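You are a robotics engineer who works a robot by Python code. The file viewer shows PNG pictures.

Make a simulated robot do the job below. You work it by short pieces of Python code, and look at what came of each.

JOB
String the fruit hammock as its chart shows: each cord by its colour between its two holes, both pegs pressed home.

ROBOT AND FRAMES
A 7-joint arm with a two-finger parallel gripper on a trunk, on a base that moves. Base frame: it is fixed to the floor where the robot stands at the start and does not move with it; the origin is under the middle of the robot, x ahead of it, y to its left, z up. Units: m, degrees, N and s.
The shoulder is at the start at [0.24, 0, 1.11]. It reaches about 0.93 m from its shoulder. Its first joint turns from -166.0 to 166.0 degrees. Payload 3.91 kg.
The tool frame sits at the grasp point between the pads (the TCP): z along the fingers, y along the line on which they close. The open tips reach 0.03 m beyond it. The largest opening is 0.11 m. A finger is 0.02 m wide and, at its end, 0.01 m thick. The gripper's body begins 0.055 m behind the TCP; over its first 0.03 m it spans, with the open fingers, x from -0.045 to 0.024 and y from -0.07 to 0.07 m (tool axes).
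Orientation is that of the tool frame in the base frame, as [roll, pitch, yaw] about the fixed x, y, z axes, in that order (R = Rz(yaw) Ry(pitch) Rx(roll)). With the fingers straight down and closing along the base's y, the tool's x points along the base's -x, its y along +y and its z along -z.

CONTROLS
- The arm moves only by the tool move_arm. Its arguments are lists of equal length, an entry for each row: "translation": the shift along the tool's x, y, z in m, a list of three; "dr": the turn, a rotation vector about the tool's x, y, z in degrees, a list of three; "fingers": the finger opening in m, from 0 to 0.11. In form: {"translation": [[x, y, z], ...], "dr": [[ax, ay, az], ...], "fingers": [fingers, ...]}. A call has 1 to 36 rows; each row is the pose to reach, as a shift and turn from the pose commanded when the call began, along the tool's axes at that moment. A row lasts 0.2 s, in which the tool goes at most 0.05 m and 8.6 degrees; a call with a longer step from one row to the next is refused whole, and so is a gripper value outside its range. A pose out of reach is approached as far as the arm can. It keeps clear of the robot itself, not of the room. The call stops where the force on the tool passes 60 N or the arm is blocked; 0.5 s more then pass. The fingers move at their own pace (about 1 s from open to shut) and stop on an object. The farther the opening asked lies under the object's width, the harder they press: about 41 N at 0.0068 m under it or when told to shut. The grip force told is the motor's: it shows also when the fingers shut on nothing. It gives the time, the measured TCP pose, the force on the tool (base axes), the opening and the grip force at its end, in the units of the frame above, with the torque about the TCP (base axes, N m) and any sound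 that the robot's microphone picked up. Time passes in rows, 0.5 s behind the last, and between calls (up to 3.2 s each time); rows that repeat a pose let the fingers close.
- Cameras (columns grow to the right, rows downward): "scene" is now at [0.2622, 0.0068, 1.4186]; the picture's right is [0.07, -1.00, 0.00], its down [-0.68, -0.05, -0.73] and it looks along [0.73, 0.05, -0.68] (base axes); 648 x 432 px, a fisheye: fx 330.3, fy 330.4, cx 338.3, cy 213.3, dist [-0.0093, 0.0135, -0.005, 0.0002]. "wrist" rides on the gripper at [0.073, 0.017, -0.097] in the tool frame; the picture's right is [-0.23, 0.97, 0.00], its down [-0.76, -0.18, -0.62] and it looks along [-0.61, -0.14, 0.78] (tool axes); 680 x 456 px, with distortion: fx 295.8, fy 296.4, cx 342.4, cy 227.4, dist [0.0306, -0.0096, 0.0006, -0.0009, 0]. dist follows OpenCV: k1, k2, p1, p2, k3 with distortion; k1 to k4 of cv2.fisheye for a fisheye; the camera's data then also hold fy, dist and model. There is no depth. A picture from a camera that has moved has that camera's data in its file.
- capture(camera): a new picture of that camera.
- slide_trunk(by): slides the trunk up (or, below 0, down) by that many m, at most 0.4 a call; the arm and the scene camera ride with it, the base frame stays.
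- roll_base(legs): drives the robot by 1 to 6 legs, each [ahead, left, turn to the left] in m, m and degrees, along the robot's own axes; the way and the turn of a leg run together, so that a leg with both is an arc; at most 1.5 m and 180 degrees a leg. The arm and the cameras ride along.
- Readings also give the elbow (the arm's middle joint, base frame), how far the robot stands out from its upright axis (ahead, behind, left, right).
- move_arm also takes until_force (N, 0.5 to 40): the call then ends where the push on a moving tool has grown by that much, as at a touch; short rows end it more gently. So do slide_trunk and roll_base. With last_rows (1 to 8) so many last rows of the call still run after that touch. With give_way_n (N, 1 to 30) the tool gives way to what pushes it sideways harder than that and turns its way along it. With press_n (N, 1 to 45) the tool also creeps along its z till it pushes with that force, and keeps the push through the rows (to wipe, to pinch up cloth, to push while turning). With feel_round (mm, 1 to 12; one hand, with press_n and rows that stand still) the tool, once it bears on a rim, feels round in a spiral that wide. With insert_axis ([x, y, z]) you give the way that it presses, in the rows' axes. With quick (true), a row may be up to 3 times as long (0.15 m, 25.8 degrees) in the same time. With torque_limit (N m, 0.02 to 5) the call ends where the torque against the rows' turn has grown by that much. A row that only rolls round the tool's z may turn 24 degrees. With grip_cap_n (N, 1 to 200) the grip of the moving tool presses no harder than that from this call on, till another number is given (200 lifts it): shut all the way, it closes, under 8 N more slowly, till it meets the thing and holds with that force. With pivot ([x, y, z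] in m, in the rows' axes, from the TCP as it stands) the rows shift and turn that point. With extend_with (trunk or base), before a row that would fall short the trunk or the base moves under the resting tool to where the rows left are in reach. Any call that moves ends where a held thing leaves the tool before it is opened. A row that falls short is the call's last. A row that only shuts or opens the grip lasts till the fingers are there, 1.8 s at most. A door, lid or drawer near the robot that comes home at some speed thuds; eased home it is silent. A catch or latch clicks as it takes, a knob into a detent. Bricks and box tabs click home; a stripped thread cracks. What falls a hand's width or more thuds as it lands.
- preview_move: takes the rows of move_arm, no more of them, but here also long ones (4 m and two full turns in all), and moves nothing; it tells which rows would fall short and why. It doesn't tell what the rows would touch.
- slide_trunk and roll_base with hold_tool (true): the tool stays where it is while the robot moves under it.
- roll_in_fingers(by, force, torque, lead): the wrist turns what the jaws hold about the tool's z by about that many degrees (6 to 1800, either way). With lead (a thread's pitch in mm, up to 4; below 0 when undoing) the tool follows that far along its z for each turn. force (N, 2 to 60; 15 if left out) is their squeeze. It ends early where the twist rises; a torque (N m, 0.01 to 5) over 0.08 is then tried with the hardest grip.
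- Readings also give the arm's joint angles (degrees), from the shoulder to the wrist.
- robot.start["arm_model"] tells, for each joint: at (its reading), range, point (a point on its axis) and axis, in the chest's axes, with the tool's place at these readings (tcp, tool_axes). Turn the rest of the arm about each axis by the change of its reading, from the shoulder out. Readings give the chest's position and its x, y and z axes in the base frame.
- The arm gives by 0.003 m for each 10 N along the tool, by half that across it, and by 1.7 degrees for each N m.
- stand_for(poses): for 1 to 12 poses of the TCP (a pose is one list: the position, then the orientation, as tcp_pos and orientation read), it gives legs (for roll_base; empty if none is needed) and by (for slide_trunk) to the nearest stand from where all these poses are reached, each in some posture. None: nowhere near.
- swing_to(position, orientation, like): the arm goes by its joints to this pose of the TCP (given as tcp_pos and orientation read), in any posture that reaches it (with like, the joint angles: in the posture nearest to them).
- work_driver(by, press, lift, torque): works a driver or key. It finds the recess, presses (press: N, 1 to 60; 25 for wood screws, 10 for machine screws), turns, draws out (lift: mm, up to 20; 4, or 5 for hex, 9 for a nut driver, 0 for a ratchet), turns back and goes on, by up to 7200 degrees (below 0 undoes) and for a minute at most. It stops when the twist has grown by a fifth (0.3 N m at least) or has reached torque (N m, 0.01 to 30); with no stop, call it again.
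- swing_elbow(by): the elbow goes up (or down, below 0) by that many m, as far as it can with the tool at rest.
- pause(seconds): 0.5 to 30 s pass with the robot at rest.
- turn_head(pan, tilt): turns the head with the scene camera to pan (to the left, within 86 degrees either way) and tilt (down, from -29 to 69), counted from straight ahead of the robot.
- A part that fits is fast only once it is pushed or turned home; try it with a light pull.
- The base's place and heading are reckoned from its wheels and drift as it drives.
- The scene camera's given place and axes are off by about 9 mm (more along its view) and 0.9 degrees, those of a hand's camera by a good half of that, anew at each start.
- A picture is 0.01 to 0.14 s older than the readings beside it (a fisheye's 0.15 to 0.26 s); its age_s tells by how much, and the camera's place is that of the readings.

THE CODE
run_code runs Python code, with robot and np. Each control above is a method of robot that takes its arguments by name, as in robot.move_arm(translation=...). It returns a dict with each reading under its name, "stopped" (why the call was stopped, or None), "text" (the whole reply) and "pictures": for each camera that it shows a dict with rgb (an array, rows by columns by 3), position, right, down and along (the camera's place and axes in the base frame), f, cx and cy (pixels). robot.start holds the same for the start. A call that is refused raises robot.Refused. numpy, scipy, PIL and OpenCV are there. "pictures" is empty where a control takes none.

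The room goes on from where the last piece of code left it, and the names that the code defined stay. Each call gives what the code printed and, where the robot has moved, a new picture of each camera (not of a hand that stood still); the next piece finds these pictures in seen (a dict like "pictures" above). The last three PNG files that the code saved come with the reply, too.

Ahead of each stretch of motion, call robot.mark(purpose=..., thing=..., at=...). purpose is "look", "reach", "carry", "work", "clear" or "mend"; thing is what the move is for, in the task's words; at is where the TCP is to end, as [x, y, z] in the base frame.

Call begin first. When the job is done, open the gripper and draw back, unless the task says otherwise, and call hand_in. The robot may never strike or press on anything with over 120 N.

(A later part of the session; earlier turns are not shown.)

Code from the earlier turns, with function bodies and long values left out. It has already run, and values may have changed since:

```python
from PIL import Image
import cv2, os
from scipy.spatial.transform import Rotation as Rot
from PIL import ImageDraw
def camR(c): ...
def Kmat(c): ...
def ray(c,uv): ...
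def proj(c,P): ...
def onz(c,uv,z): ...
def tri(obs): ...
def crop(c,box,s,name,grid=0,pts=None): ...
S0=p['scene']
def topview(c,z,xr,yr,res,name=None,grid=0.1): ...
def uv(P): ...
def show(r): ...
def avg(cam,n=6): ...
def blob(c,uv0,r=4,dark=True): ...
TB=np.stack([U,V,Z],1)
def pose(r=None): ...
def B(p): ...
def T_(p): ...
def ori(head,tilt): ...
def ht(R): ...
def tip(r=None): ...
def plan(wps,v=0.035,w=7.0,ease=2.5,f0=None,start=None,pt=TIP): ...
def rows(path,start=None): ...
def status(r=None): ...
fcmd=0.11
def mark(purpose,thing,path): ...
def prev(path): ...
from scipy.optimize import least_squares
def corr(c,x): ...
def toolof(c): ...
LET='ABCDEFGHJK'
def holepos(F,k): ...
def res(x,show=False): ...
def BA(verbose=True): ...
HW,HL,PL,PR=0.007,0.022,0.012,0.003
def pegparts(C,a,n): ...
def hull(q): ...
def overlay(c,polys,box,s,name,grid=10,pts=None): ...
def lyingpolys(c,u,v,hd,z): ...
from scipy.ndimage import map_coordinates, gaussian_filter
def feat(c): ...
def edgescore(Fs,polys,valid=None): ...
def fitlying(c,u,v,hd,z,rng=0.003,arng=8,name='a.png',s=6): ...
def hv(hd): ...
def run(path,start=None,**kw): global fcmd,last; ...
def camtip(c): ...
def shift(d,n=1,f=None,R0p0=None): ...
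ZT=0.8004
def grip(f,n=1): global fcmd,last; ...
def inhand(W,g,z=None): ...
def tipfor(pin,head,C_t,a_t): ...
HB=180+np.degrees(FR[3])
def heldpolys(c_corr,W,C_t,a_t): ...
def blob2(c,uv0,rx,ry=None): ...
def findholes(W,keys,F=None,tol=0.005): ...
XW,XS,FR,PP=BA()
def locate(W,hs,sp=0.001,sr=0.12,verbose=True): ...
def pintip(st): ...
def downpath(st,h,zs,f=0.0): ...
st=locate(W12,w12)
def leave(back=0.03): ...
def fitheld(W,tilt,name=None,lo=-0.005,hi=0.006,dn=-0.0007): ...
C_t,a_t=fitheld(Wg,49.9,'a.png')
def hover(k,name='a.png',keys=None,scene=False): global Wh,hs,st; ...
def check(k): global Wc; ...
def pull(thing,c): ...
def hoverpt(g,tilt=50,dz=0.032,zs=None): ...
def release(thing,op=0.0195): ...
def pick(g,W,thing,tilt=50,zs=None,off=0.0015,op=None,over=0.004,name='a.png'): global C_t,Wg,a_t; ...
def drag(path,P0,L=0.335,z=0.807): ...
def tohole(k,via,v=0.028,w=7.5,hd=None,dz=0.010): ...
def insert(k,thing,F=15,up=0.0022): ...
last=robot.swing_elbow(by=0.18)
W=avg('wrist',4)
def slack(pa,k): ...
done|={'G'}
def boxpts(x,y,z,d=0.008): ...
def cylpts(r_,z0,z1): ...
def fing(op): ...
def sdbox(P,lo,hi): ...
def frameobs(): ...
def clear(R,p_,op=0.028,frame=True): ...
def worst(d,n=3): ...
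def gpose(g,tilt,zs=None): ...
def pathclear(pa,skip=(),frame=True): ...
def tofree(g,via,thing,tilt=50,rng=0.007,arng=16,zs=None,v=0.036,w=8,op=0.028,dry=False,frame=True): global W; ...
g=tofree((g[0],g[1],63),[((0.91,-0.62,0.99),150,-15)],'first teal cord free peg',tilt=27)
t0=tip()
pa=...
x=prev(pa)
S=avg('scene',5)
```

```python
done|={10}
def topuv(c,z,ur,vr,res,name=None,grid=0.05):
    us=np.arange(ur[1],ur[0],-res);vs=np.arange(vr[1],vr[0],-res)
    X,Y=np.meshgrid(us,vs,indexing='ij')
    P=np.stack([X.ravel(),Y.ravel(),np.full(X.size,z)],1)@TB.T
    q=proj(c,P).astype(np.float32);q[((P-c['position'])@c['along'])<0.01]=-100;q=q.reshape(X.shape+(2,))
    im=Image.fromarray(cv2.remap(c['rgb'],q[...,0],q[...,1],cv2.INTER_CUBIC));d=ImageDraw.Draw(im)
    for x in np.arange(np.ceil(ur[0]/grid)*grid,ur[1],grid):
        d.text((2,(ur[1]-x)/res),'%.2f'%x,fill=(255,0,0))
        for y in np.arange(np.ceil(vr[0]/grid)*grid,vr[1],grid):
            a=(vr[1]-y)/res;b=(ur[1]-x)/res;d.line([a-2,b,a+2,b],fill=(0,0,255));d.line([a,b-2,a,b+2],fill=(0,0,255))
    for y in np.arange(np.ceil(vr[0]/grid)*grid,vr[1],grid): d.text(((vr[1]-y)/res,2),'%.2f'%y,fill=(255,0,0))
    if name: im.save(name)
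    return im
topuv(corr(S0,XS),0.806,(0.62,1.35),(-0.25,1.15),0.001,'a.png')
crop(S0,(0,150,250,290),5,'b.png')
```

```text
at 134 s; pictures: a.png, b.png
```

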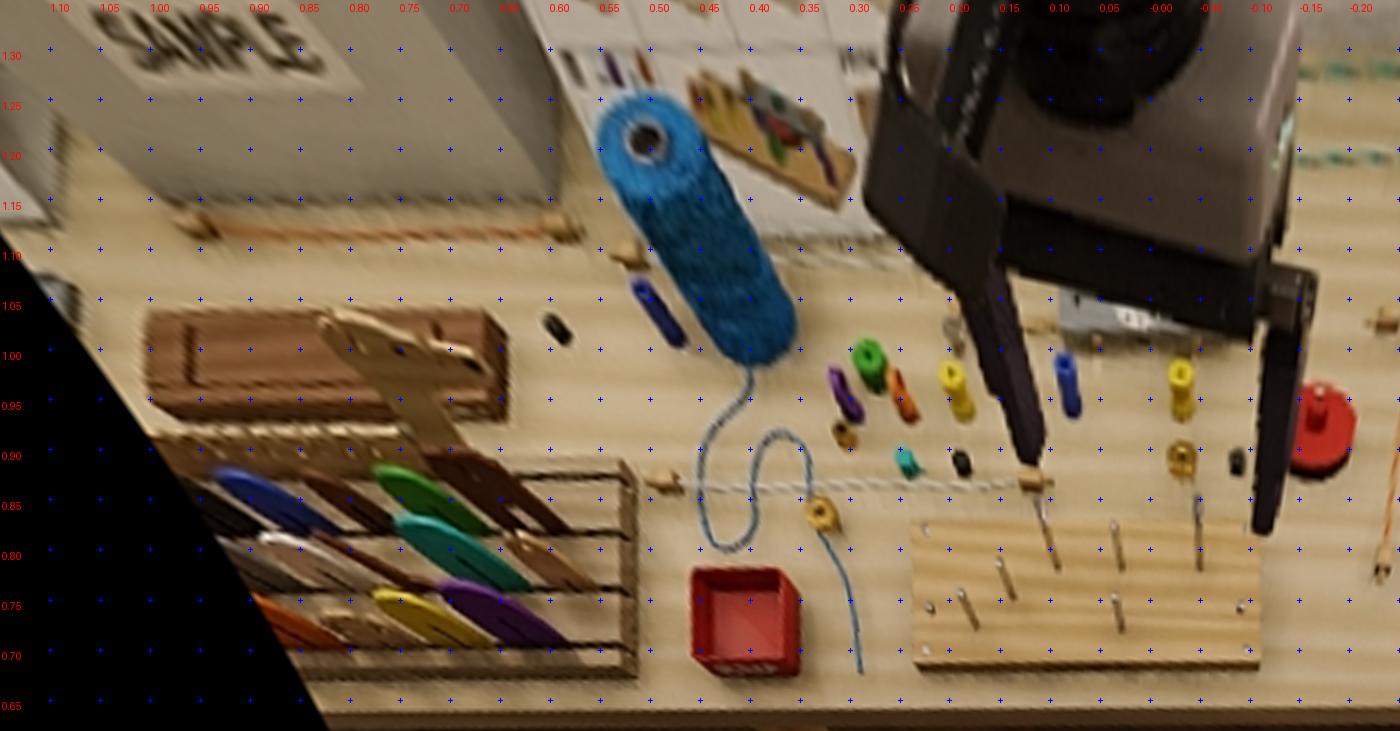

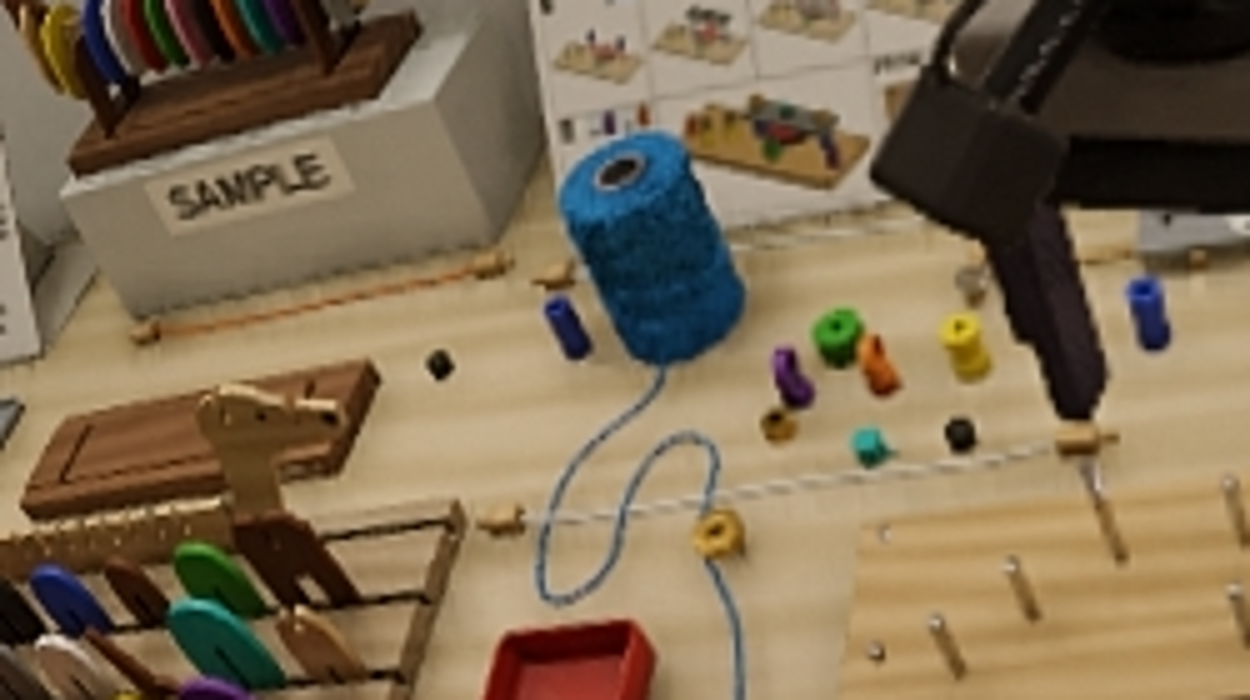

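```python
release('first teal cord peg in hole 10')
l=leave()
pa=plan([(*l,fcmd),((0.72,-0.74,0.99),170,-45,0.028),((0.86,-0.47,1.03),90,25,0.028)],v=0.038,w=8)
pathclear(pa[3:]);x=prev(pa);assert x['text']=='every row is in reach'
mark('reach','first white cord',pa);run(pa)
Wt=avg('wrist',3);St=avg('scene',4);home=last['robot x, y, heading']
def drive(legs,purpose,thing):
    global last
    d=np.sum(np.array(legs)[:,:2],0);a=np.radians(last['robot x, y, heading'][2])
    at=np.array(last['tcp_pos'])+Rot.from_euler('z',a).apply([d[0],d[1],0])
    robot.mark(purpose=purpose,thing=thing,at=at.round(3).tolist())
    last=robot.roll_base(legs=legs);status();b=last['robot x, y, heading'];print('base',T_([b[0],b[1],0]),b[2])
drive([[0,0.86,0]],'reach','first white cord')
W=avg('wrist',6);S=avg('scene',8)
crop(W,(120,0,620,290),2.6,'a.png');crop(S,(100,90,460,300),3.6,'b.png',grid=20)
```

```text
t 134.6 stop None tip [ 0.7291 -0.785   0.897 ] head/tilt/roll [-178.3  -62.9    0.2] F [0.3 1.  0.2] open 0.0196 grip 0.0 q [117.0, 85.8, -105.9, 128.8, -136.0, 21.0, -143.1] elbow [ 0.169 -0.846  1.07 ] trunk [-0.622, 0.06]
['mean force: [-1.13, 0.49, -1.05]', "joints allow a turn about the tool's z of: [0.0, -60.0]"]
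clear [('peg10', 0.074), ('peg7', 0.075), ('nearbar', 0.093), ('post1', 0.095)]
20 would fall short: row 2, 4 (row 2: the arm would meet the robot's body; short by 0.011 m and 0.0 degrees; another posture of the arm reaches the last pose; with extend_with the robot looks for a place from which the rows are in reach)
Traceback (most recent call last):
  File "code61", line 5, in <module>
    pathclear(pa[3:]);x=prev(pa);assert x['text']=='every row is in reach'
                                        ^^^^^^^^^^^^^^^^^^^^^^^^^^^^^^^^^^
AssertionError
at 135 s; pictures: scene, wrist
```

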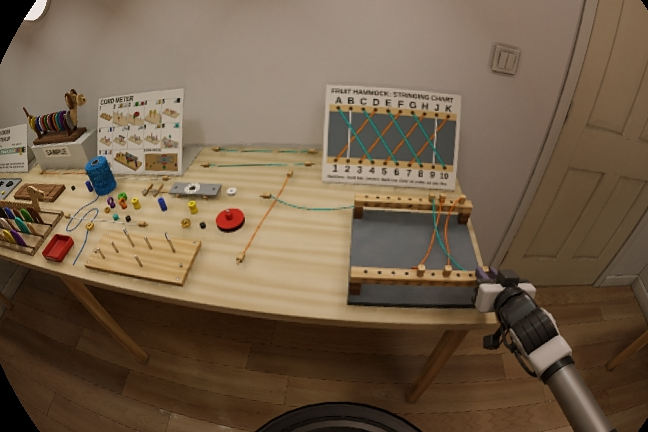

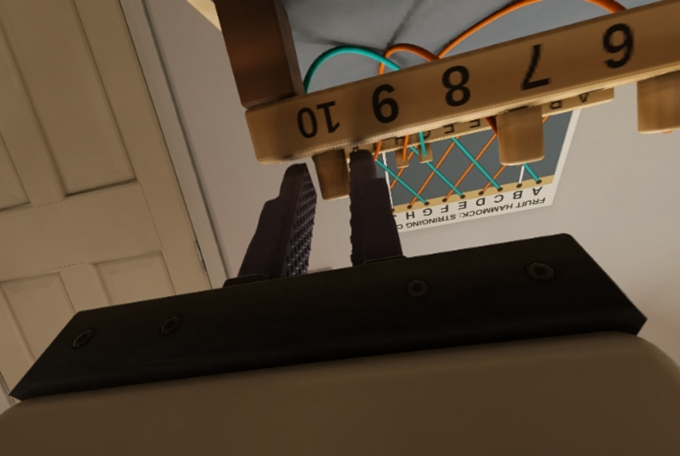

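```python
t0=tip();h0,t1,_=ht(pose()[0])
pa=plan([(t0+[0,0,0.035],h0%360,t1,fcmd),((0.76,-0.75,1.0),170,-45,0.028),((0.86,-0.47,1.03),90,25,0.028)],v=0.038,w=8)
pathclear(pa[3:]);x=prev(pa);assert x['text']=='every row is in reach'
mark('clear','first teal cord',pa);run(pa)
Wt=avg('wrist',3);St=avg('scene',4);home=last['robot x, y, heading']
def drive(legs,purpose,thing):
    global last
    d=np.sum(np.array(legs)[:,:2],0);a=np.radians(last['robot x, y, heading'][2])
    at=np.array(last['tcp_pos'])+Rot.from_euler('z',a).apply([d[0],d[1],0])
    robot.mark(purpose=purpose,thing=thing,at=at.round(3).tolist())
    last=robot.roll_base(legs=legs);status();b=last['robot x, y, heading'];print('base',T_([b[0],b[1],0]),b[2])
drive([[0,0.86,0]],'reach','first white cord')
W=avg('wrist',6);S=avg('scene',8)
crop(W,(120,0,620,290),2.6,'a.png');crop(S,(100,90,460,300),3.6,'b.png',grid=20)
```

```text
clear [('peg10', 0.081), ('peg7', 0.086), ('nearbar', 0.105), ('post1', 0.105)]
20 every row is in reach
t 139.0 stop None tip [ 0.8603 -0.4702  1.0299] head/tilt/roll [89.7 25.2  0.2] F [0.3 0.1 0.2] open 0.0277 grip 0.1 q [49.9, 102.1, -83.3, 83.6, -58.4, 82.7, -53.5] elbow [ 0.555 -0.752  1.189] trunk [-0.622, 0.06]
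["joints allow a turn about the tool's z of: [240.0, -120.0]"]
t 145.8 stop None tip [0.8501 0.3626 1.0308] head/tilt/roll [89.4 25.1  0.3] F [-1.  -0.4  0.3] open 0.0277 grip 0.2 q [49.9, 102.1, -83.3, 83.6, -58.5, 82.7, -53.6] elbow [0.538 0.082 1.185] trunk [-0.622, 0.06]
base [0.0428 0.3231 0.    ] 17.4
at 146 s; pictures: scene, wrist, a.png, b.png
```

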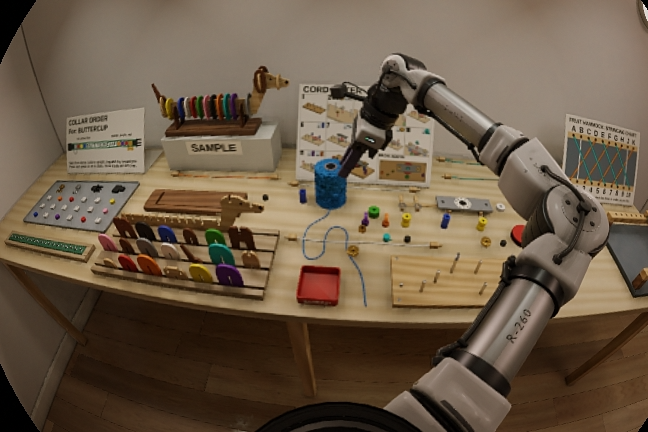

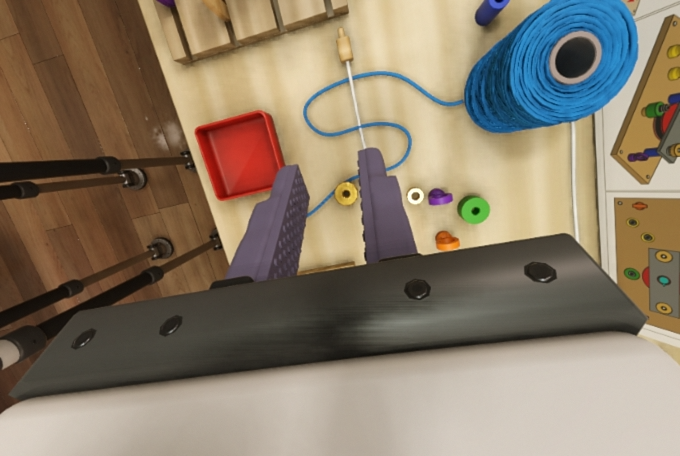

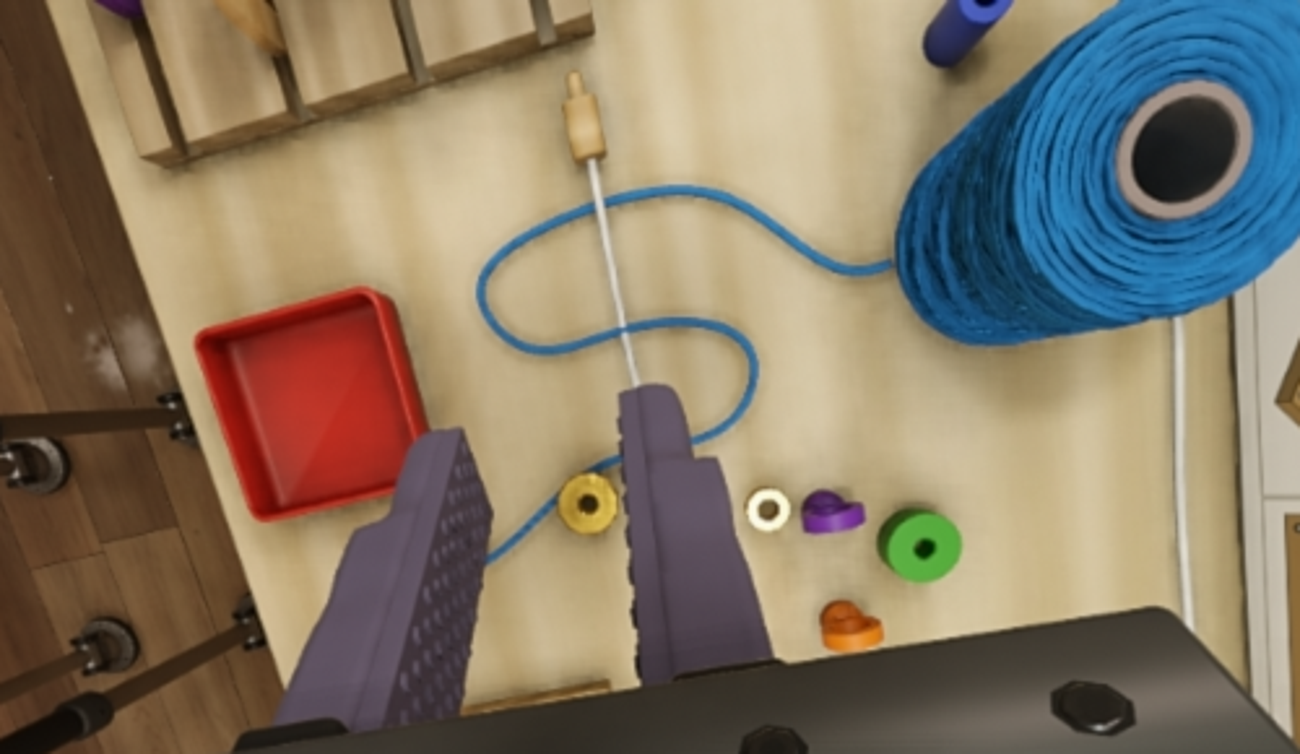

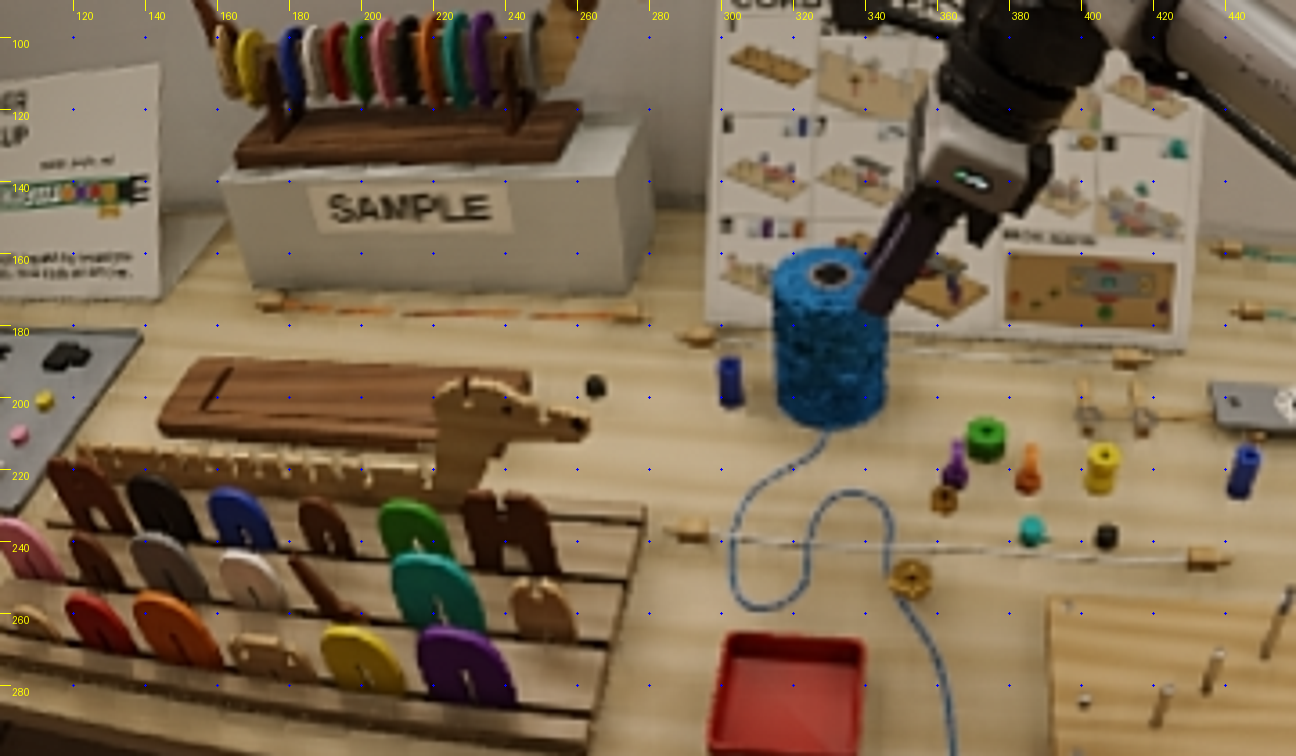

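```python
W=avg('wrist',12)
crop(W,(325,55,385,150),11,'a.png');crop(S,(285,220,365,265),14,'b.png')
W13,S13=W,S
c=corr(W,XW);q_=uv(onz(c,[(344.5,47),(341,28)],ZT+HW));print(q_)
g=fitlying(c,q_[0,0],q_[0,1],90,ZT+HW,name=None)
```

```text
[[0.8636 0.4839 0.8074]
 [0.8638 0.5027 0.8074]]
peg [ 0.863   0.4812 87.1109] score 0.87
at 146 s; pictures: a.png, b.png
```

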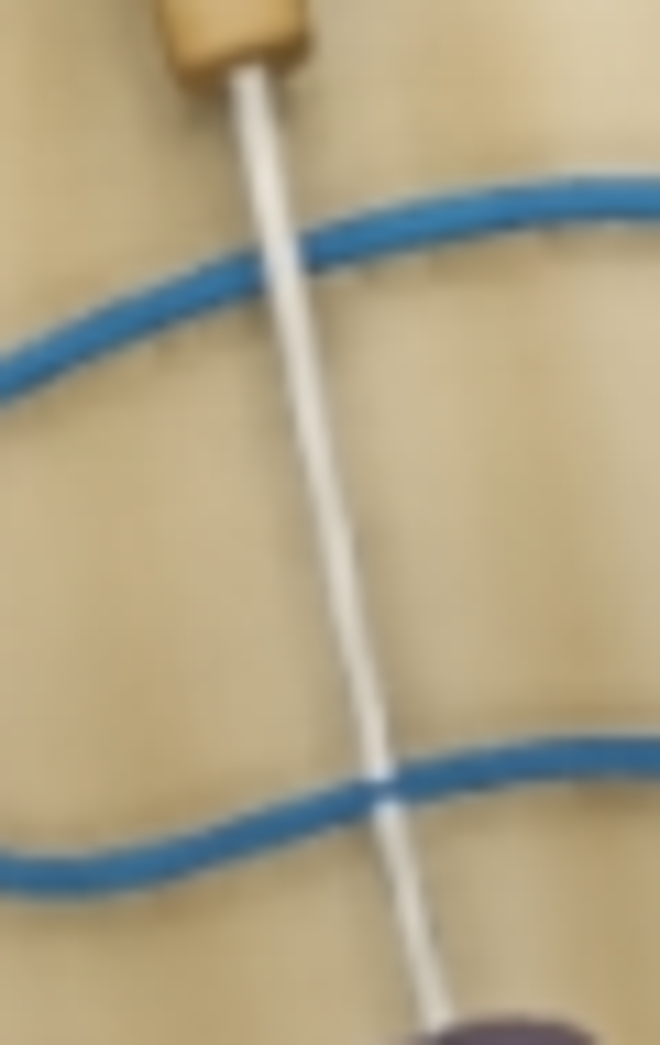

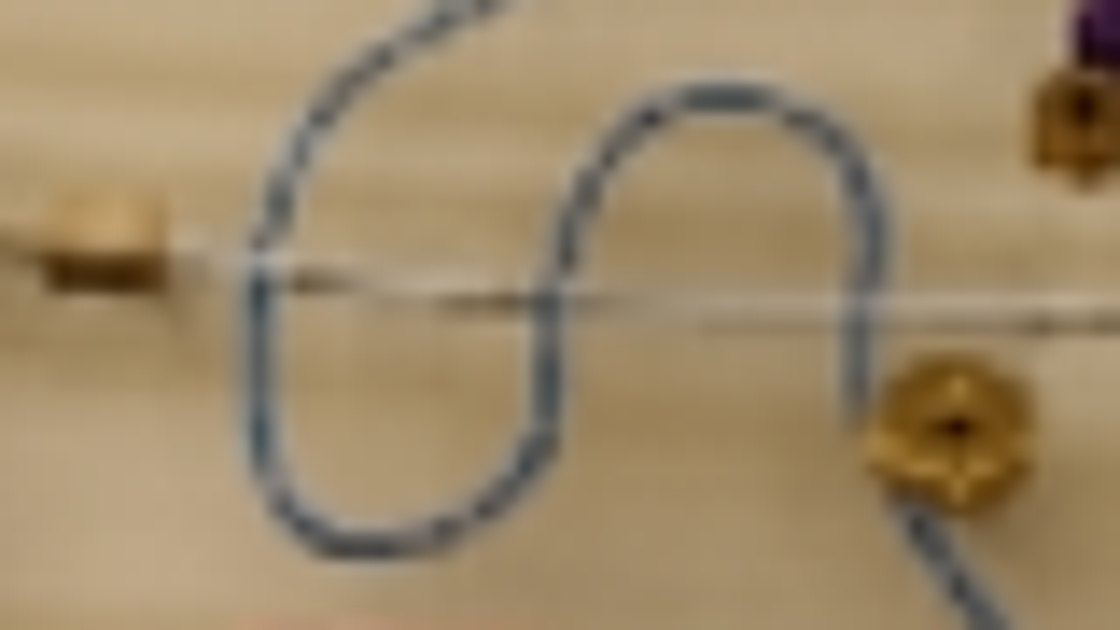

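```python
hp=hoverpt(g)
pa=plan([(hp+[0,-0.02,0.06],g[2],46,0.028),(hp,g[2],50,0.028)],v=0.034,w=7)
x=prev(pa);assert x['text']=='every row is in reach'
mark('reach','first white cord',pa);run(pa)
W=avg('wrist',4);g=fitlying(corr(W,XW),*g,ZT+HW,rng=0.006,arng=8)
```

```text
10 every row is in reach
t 148.2 stop None tip [0.86   0.4777 0.8397] head/tilt/roll [87.3 50.1  0.1] F [-0.3 -0.3 -0.1] open 0.0277 grip 0.0 q [46.5, 74.2, -89.8, 84.4, -63.3, 58.6, -61.8] elbow [0.553 0.098 1.008] trunk [-0.622, 0.06]
["joints allow a turn about the tool's z of: [290.0, -110.0]"]
peg [ 0.8624  0.4809 90.4955] score 0.887
at 148 s; pictures: scene, wrist, a.png
```

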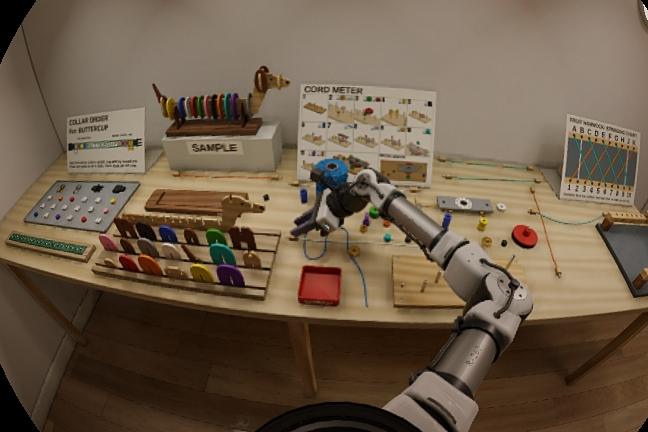

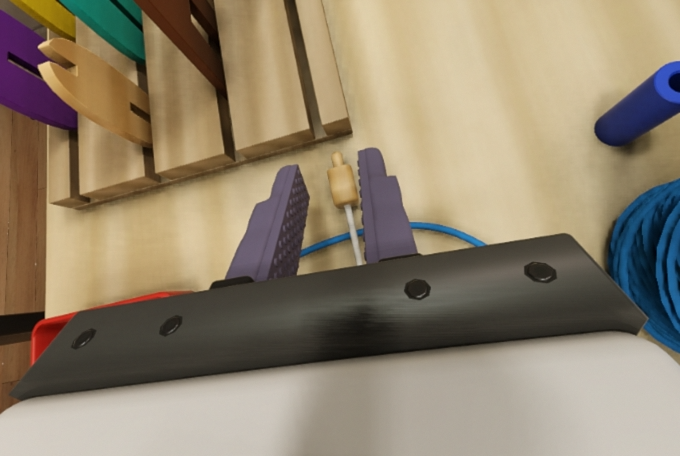

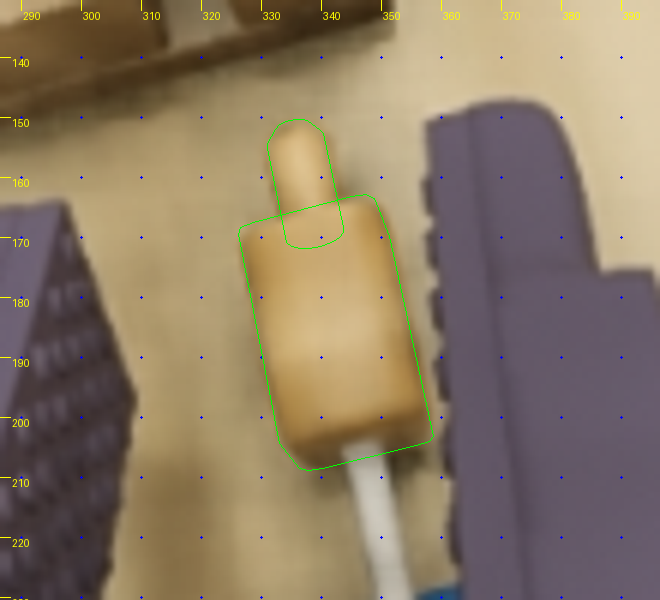

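```python
pick(g,W,'first white cord',over=0.009,off=0.0015,name=None)
assert 0.0128<last['opening']<0.0145
t0=tip()
pa=plan([(t0+[0,-0.004,0.04],90,48,0),((0.862,0.44,0.93),90,30,0)],v=0.018,w=5)
x=prev(pa);assert x['text']=='every row is in reach'
mark('carry','first white cord',pa);run(pa)
S=avg('scene',6);crop(S,(270,170,450,310),5,'a.png')
```

```text
t 151.2 stop None tip [0.8612 0.4823 0.808 ] head/tilt/roll [90.4 50.2  0.1] F [-0.4  0.2  0.2] open 0.0134 grip 40.6 q [44.4, 71.4, -90.4, 79.9, -63.1, 60.4, -67.6] elbow [0.557 0.114 0.992] trunk [-0.622, 0.06]
["joints allow a turn about the tool's z of: [290.0, -110.0]", 'a touch in row 9; it went on from row 10']
camtip [0.8626 0.4807 0.8065]
held offset mm 1.0 score 0.297
10 every row is in reach
t 153.5 stop None tip [0.8639 0.4411 0.93  ] head/tilt/roll [89.7 30.1 -0.1] F [0.2 0.3 0.1] open 0.0134 grip 40.8 q [43.1, 92.5, -88.8, 84.5, -64.5, 71.8, -51.3] elbow [0.576 0.108 1.12 ] trunk [-0.622, 0.06]
["joints allow a turn about the tool's z of: [250.0, -120.0]"]
at 154 s; pictures: scene, wrist, a.png
```

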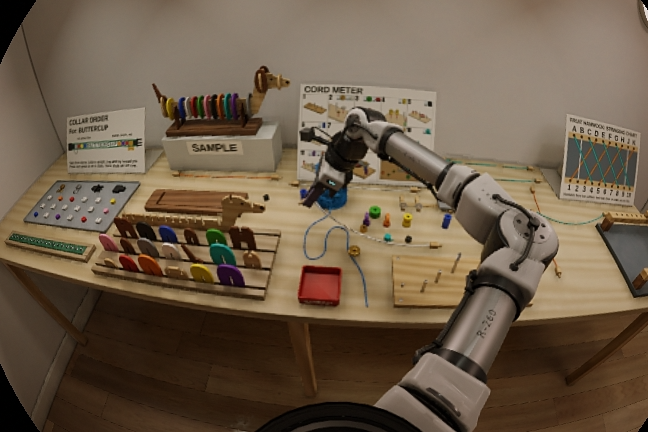

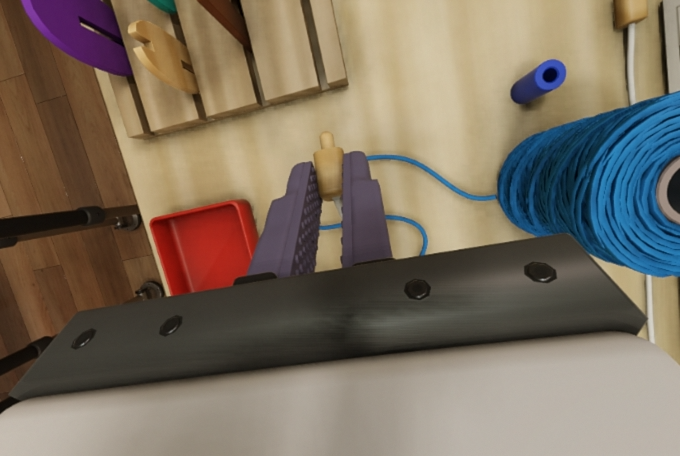

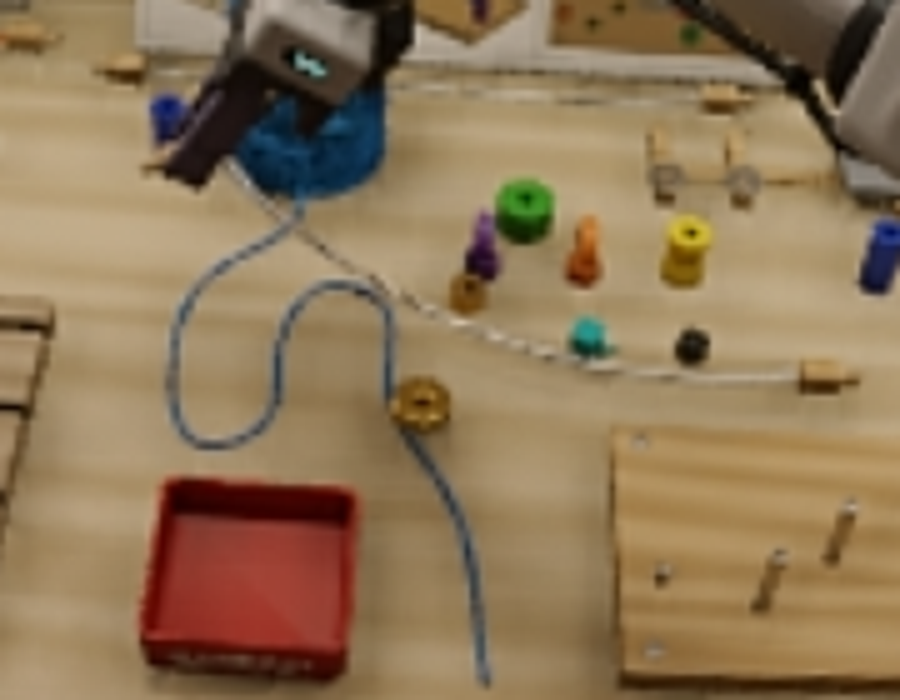

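```python
tl=np.degrees(np.arctan2(a_t[2],a_t[0]))-90
pa=plan([((0.864,0.37,1.02),105,15,0),((0.864,0.255,1.105),130,-5,0),((0.864,0.15,1.15),155,-22,0),((0.862,0.125,1.20),172,-32,0),((0.86,0.12,1.265),181,-38,0)],v=0.024,w=7,ease=3)
print(drag(pa,(0.866,0.13))[::2].round(3).tolist());x=prev(pa);assert x['text']=='every row is in reach'
mark('carry','first white cord',pa);run(pa)
S14=avg('scene',10);crop(S14,(150,110,470,270),4,'a.png',grid=20)
```

```text
[[0.866, 0.13], [0.866, 0.13], [0.866, 0.13], [0.866, 0.13], [0.866, 0.13], [0.866, 0.13], [0.866, 0.13], [0.866, 0.13], [0.864, 0.138], [0.862, 0.124], [0.86, 0.12], [0.86, 0.12]]
24 every row is in reach
t 158.8 stop None tip [0.863  0.1175 1.2661] head/tilt/roll [-178.9  -38.    -0.2] F [0.3 0.4 0.3] open 0.0134 grip 41.1 q [70.6, 112.0, -60.4, 81.5, -82.9, 84.8, -161.2] elbow [0.426 0.028 1.257] trunk [-0.622, 0.06]
["joints allow a turn about the tool's z of: [180.0, -10.0]"]
at 161 s; pictures: scene, wrist, a.png
```

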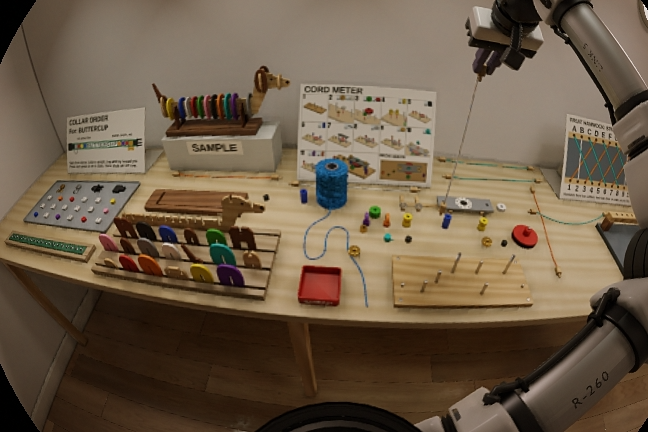

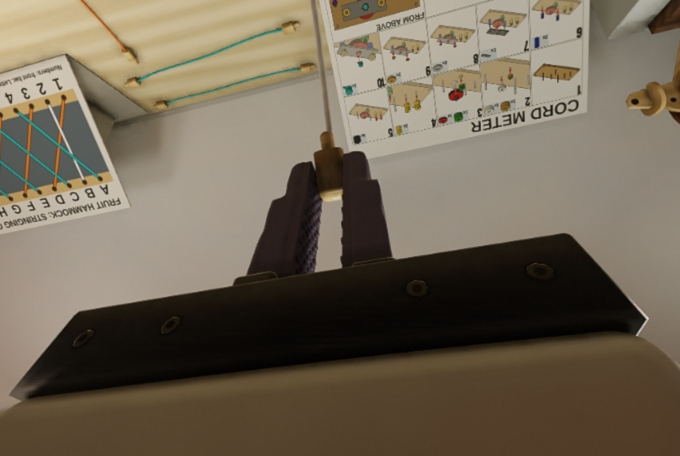

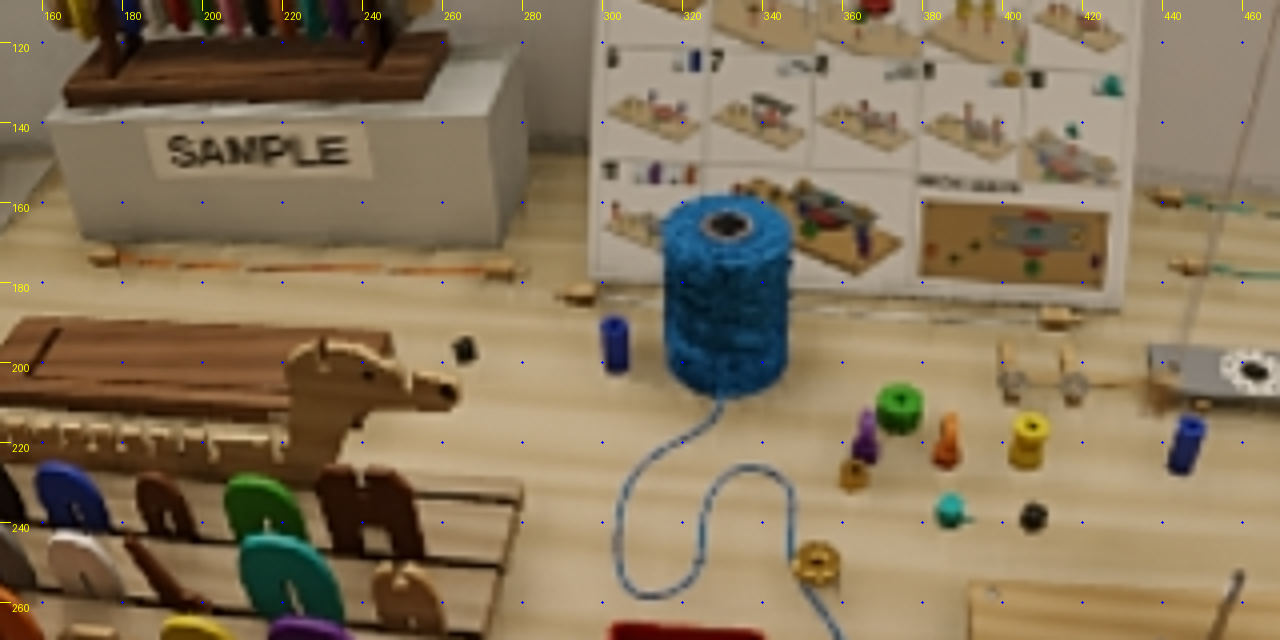

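```python
W14=avg('wrist',3)
def base_(): b=last['robot x, y, heading'];return T_([b[0],b[1],0]),b[2]
def legto(u,v,hd):
    b,h=base_();th_=np.radians(hd-h)
    d=Rot.from_euler('z',-np.radians(h)-th_/2).apply(B([u,v,0])-B(b))
    return [round(float(d[0]),4),round(float(d[1]),4),round(float(hd-h),2)]
HOME=(*T_([home[0],home[1],0])[:2],home[2])
robot.mark(purpose='carry',thing='first white cord',at=last['tcp_pos'])
last=robot.roll_base(legs=[[0,-0.285,0]],hold_tool=True);status();print(base_())
drive([legto(*HOME)],'carry','first white cord')
```

```text
t 166.8 stop None tip [0.8638 0.117  1.2667] head/tilt/roll [-178.6  -38.    -0.2] F [ 0.2 -0.1 -0.1] open 0.0134 grip 41.5 q [47.2, 124.0, -67.5, 90.6, -84.5, 85.3, -128.0] elbow [ 0.514 -0.153  1.32 ] trunk [-0.622, 0.061]
(array([0.0473, 0.028 , 0.    ]), 17.7)
t 171.2 stop None tip [ 0.8672 -0.4147  1.2664] head/tilt/roll [-178.2  -38.1   -0.1] F [ 1.3 -1.   0.2] open 0.0134 grip 41.1 q [47.3, 124.0, -67.5, 90.6, -84.5, 85.3, -128.0] elbow [ 0.517 -0.687  1.319] trunk [-0.622, 0.061]
base [ 0.0529 -0.5057  0.    ] 18.0
at 171 s; pictures: scene, wrist
```

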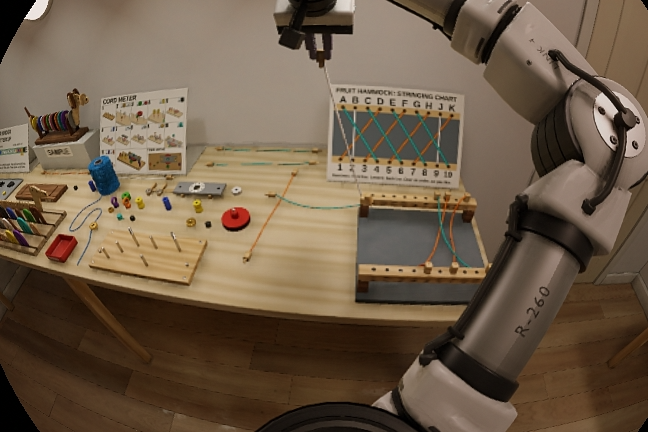

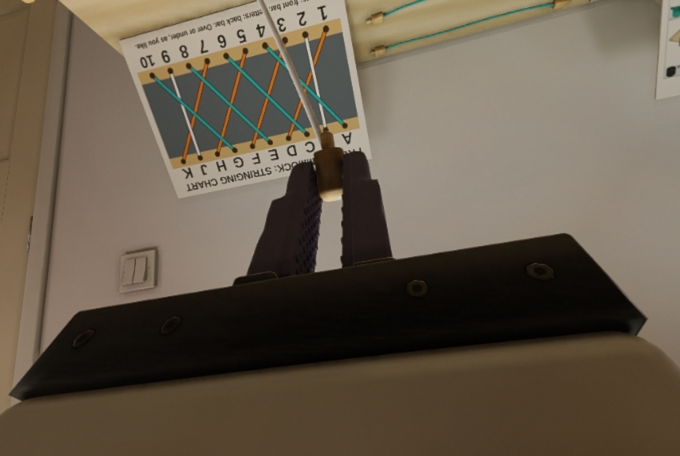

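```python
def regscene(S,guess=(0,0)):
    global FR
    c=corr(S,XS);ks=[k for k in list(range(1,11))+list(LET) if k not in done]
    g_=S['rgb'][...,0].astype(float);D=gaussian_filter(g_,2.5)-gaussian_filter(g_,0.8)
    best=[]
    for du in np.arange(-0.04,0.04,0.002):
        for dv in np.arange(-0.013,0.0135,0.002):
            for da in np.radians([-1.5,-0.75,0,0.75,1.5]):
                F=FR+[du+guess[0],dv+guess[1],0,da,0,0];q=proj(c,[B(holepos(F,k)) for k in ks])
                best.append((np.minimum(map_coordinates(D,[q[:,1],q[:,0]],order=1),25).mean(),du+guess[0],dv+guess[1],da))
    b=max(best);F0=FR+[b[1],b[2],0,b[3],0,0]
    q=proj(c,[B(holepos(F0,k)) for k in ks]);ok=map_coordinates(D,[q[:,1],q[:,0]],order=1)>6
    ks=[k for k,o in zip(ks,ok) if o];Q=np.array([blob(S,x,2) for x in q[ok]])
    f=lambda x:(proj(c,[B(holepos(F0+[x[0],x[1],0,x[2],0,0],k)) for k in ks])-Q).ravel()
    s=least_squares(f,np.zeros(3),loss='soft_l1',f_scale=0.4,x_scale=1e-3);Fn=F0+[s.x[0],s.x[1],0,s.x[2],0,0]
    print(ks,'rms',np.sqrt(np.mean(s.fun**2)).round(2),'change',(Fn-FR)[:2],np.degrees(Fn[3]-FR[3]));return Fn
FR0=FR.copy()
print('check on old picture');regscene(St)
S=avg('scene',6);Fn=regscene(S,(0,-0.015))
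crop(S,(320,170,510,320),5,'a.png',pts=proj(corr(S,XS),[B(holepos(Fn,k)) for k in list(range(1,11))+list(LET)]))
```

```text
check on old picture
[1, 2, 3, 4, 6, 8, 9, 'A', 'B', 'C', 'D', 'E', 'F', 'J'] rms 0.14 change [-0.0005  0.0008] -0.06943611962982865
[1, 2, 3, 4, 6, 8, 9, 'A', 'B', 'C', 'D', 'E', 'F', 'J'] rms 0.11 change [ 0.0057 -0.003 ] 0.5270627196791309
at 176 s; pictures: a.png
```

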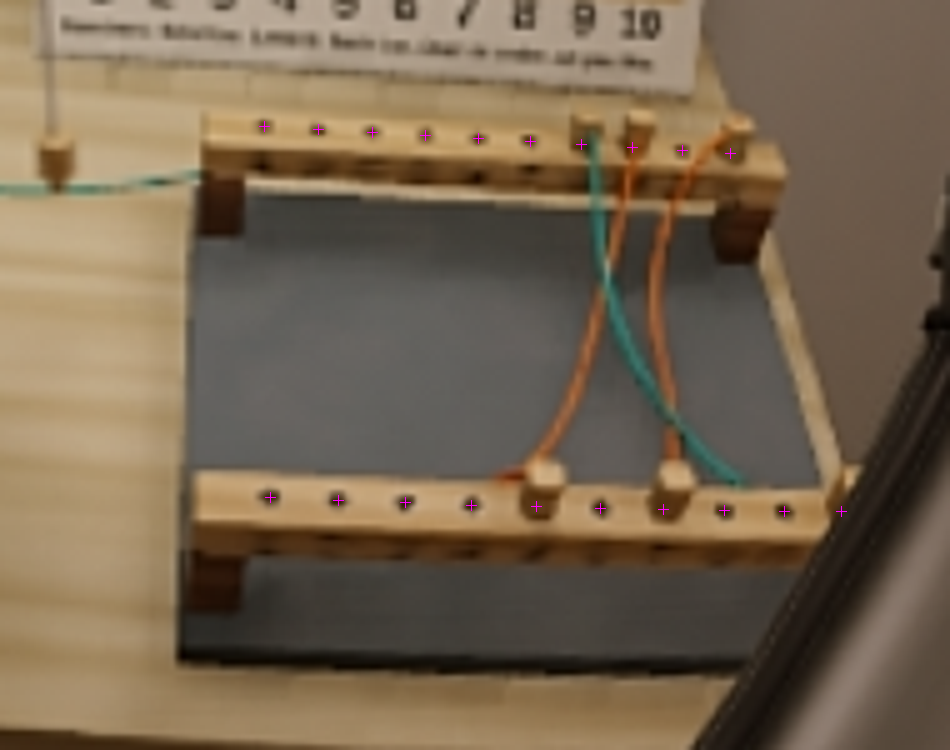

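```python
FR=Fn;HB=180+np.degrees(FR[3])
pa=plan([((0.845,-0.405,1.19),181,-38,0),((0.832,-0.425,1.14),181,-38,0),((0.835,-0.48,1.12),181,-38,0)],v=0.02,w=7,ease=2)
mark('carry','first white cord',pa);run(pa)
S=avg('scene',3);crop(S,(290,220,370,280),8,'b.png',grid=5)
```

```text
t 178.6 stop None tip [ 0.8353 -0.4802  1.1191] head/tilt/roll [-179.1  -38.    -0.1] F [-0.3  0.2 -1.1] open 0.0134 grip 41.4 q [58.6, 102.3, -66.4, 115.5, -101.4, 86.3, -120.7] elbow [ 0.507 -0.777  1.2  ] trunk [-0.622, 0.061]
["joints allow a turn about the tool's z of: [300.0, -50.0]"]
at 179 s; pictures: scene, wrist, b.png
```

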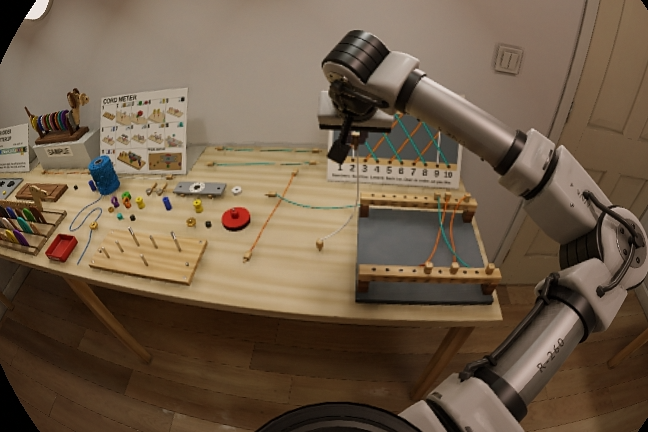

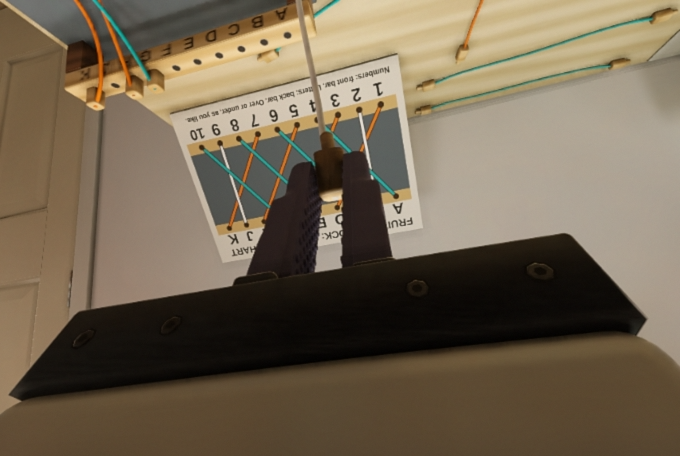

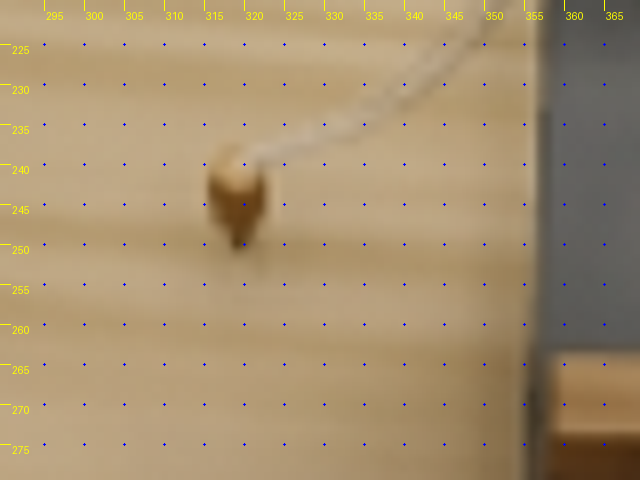

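```python
pa=tohole('J',[((0.845,-0.62,1.07),181,-38),((0.935,-0.735,0.985),HB,None)],v=0.026,dz=0.02)
print(drag(pa,(0.835,-0.42))[-1]);pathclear(pa);x=prev(pa);assert x['text']=='every row is in reach'
mark('carry','first white cord peg to hole J',pa);run(pa);hover('J')
```

```text
[ 0.8466 -0.4733]
clear [('pegK', 0.034), ('pegH', 0.034), ('pegG', 0.042), ('farbar', 0.055)]
18 every row is in reach
t 183.6 stop None tip [ 0.9726 -0.7487  0.9274] head/tilt/roll [-178.   -39.7    0.1] F [0.2 0.1 0.2] open 0.0134 grip 40.2 q [67.4, 79.9, -78.4, 82.9, -110.8, 61.3, -165.6] elbow [ 0.47  -0.808  1.05 ] trunk [-0.622, 0.061]
["joints allow a turn about the tool's z of: [360.0, -10.0]"]
locate ['D', 'E', 'F', 'J'] shift mm [-0.9  2.7 -1.9] rot [ 0.12  0.02 -0.08] rms px 0.14
pin-hole mm [ 0.2  4.  19.2] axis [-0.     0.001 -1.   ]
at 184 s; pictures: scene, wrist, a.png
```

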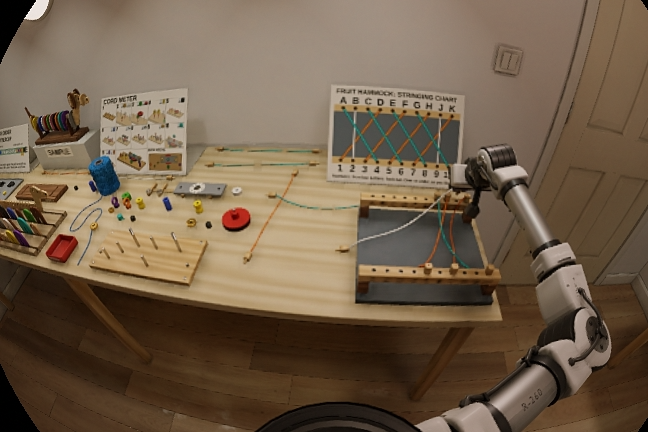

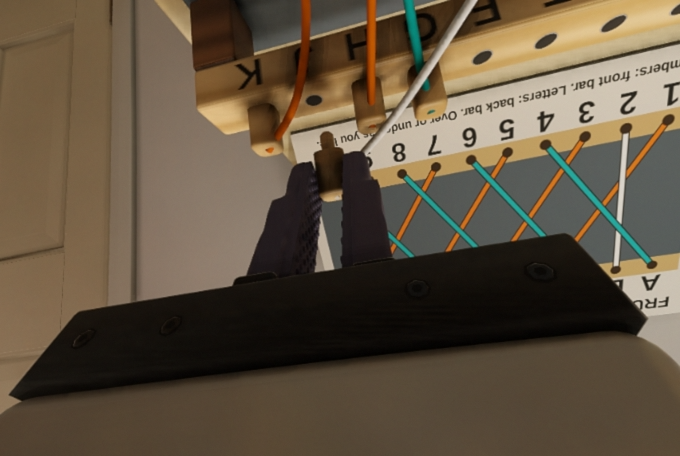

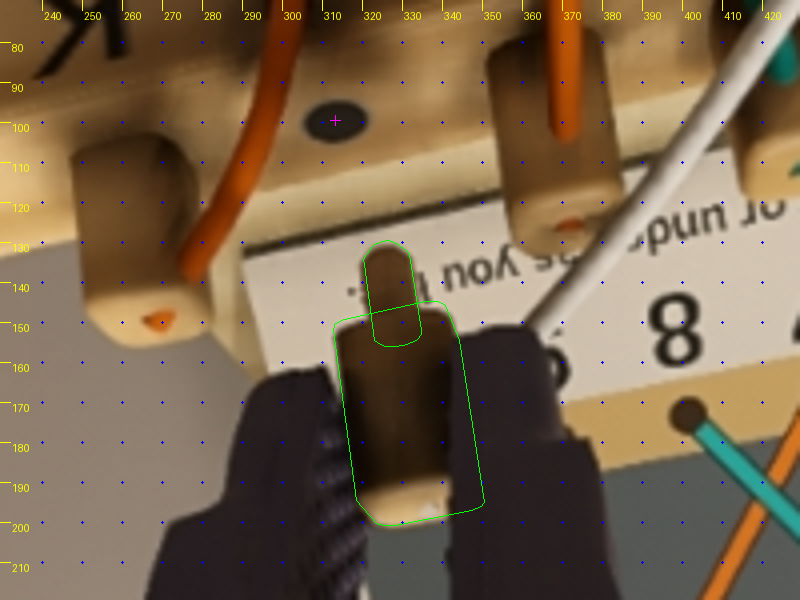

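```python
pa=downpath(st,holepos(FR,'J'),[0.014,0.0095]);mark('work','first white cord peg into hole J',pa);run(pa,st);hover('J')
```

```text
t 184.5 stop None tip [ 0.97   -0.7531  0.9182] head/tilt/roll [-178.1  -39.7    0. ] F [ 0.9 -1.3 -0.4] open 0.0134 grip 40.6 q [67.9, 79.1, -79.1, 82.7, -111.2, 60.4, -166.1] elbow [ 0.466 -0.815  1.048] trunk [-0.622, 0.061]
["joints allow a turn about the tool's z of: [360.0, -10.0]"]
locate ['D', 'E', 'F'] shift mm [-0.4  1.  -0.9] rot [ 0.02  0.01 -0.03] rms px 0.13
pin-hole mm [-1.  -0.6  8.5] axis [ 0.  0. -1.]
at 185 s; pictures: scene, wrist, a.png
```

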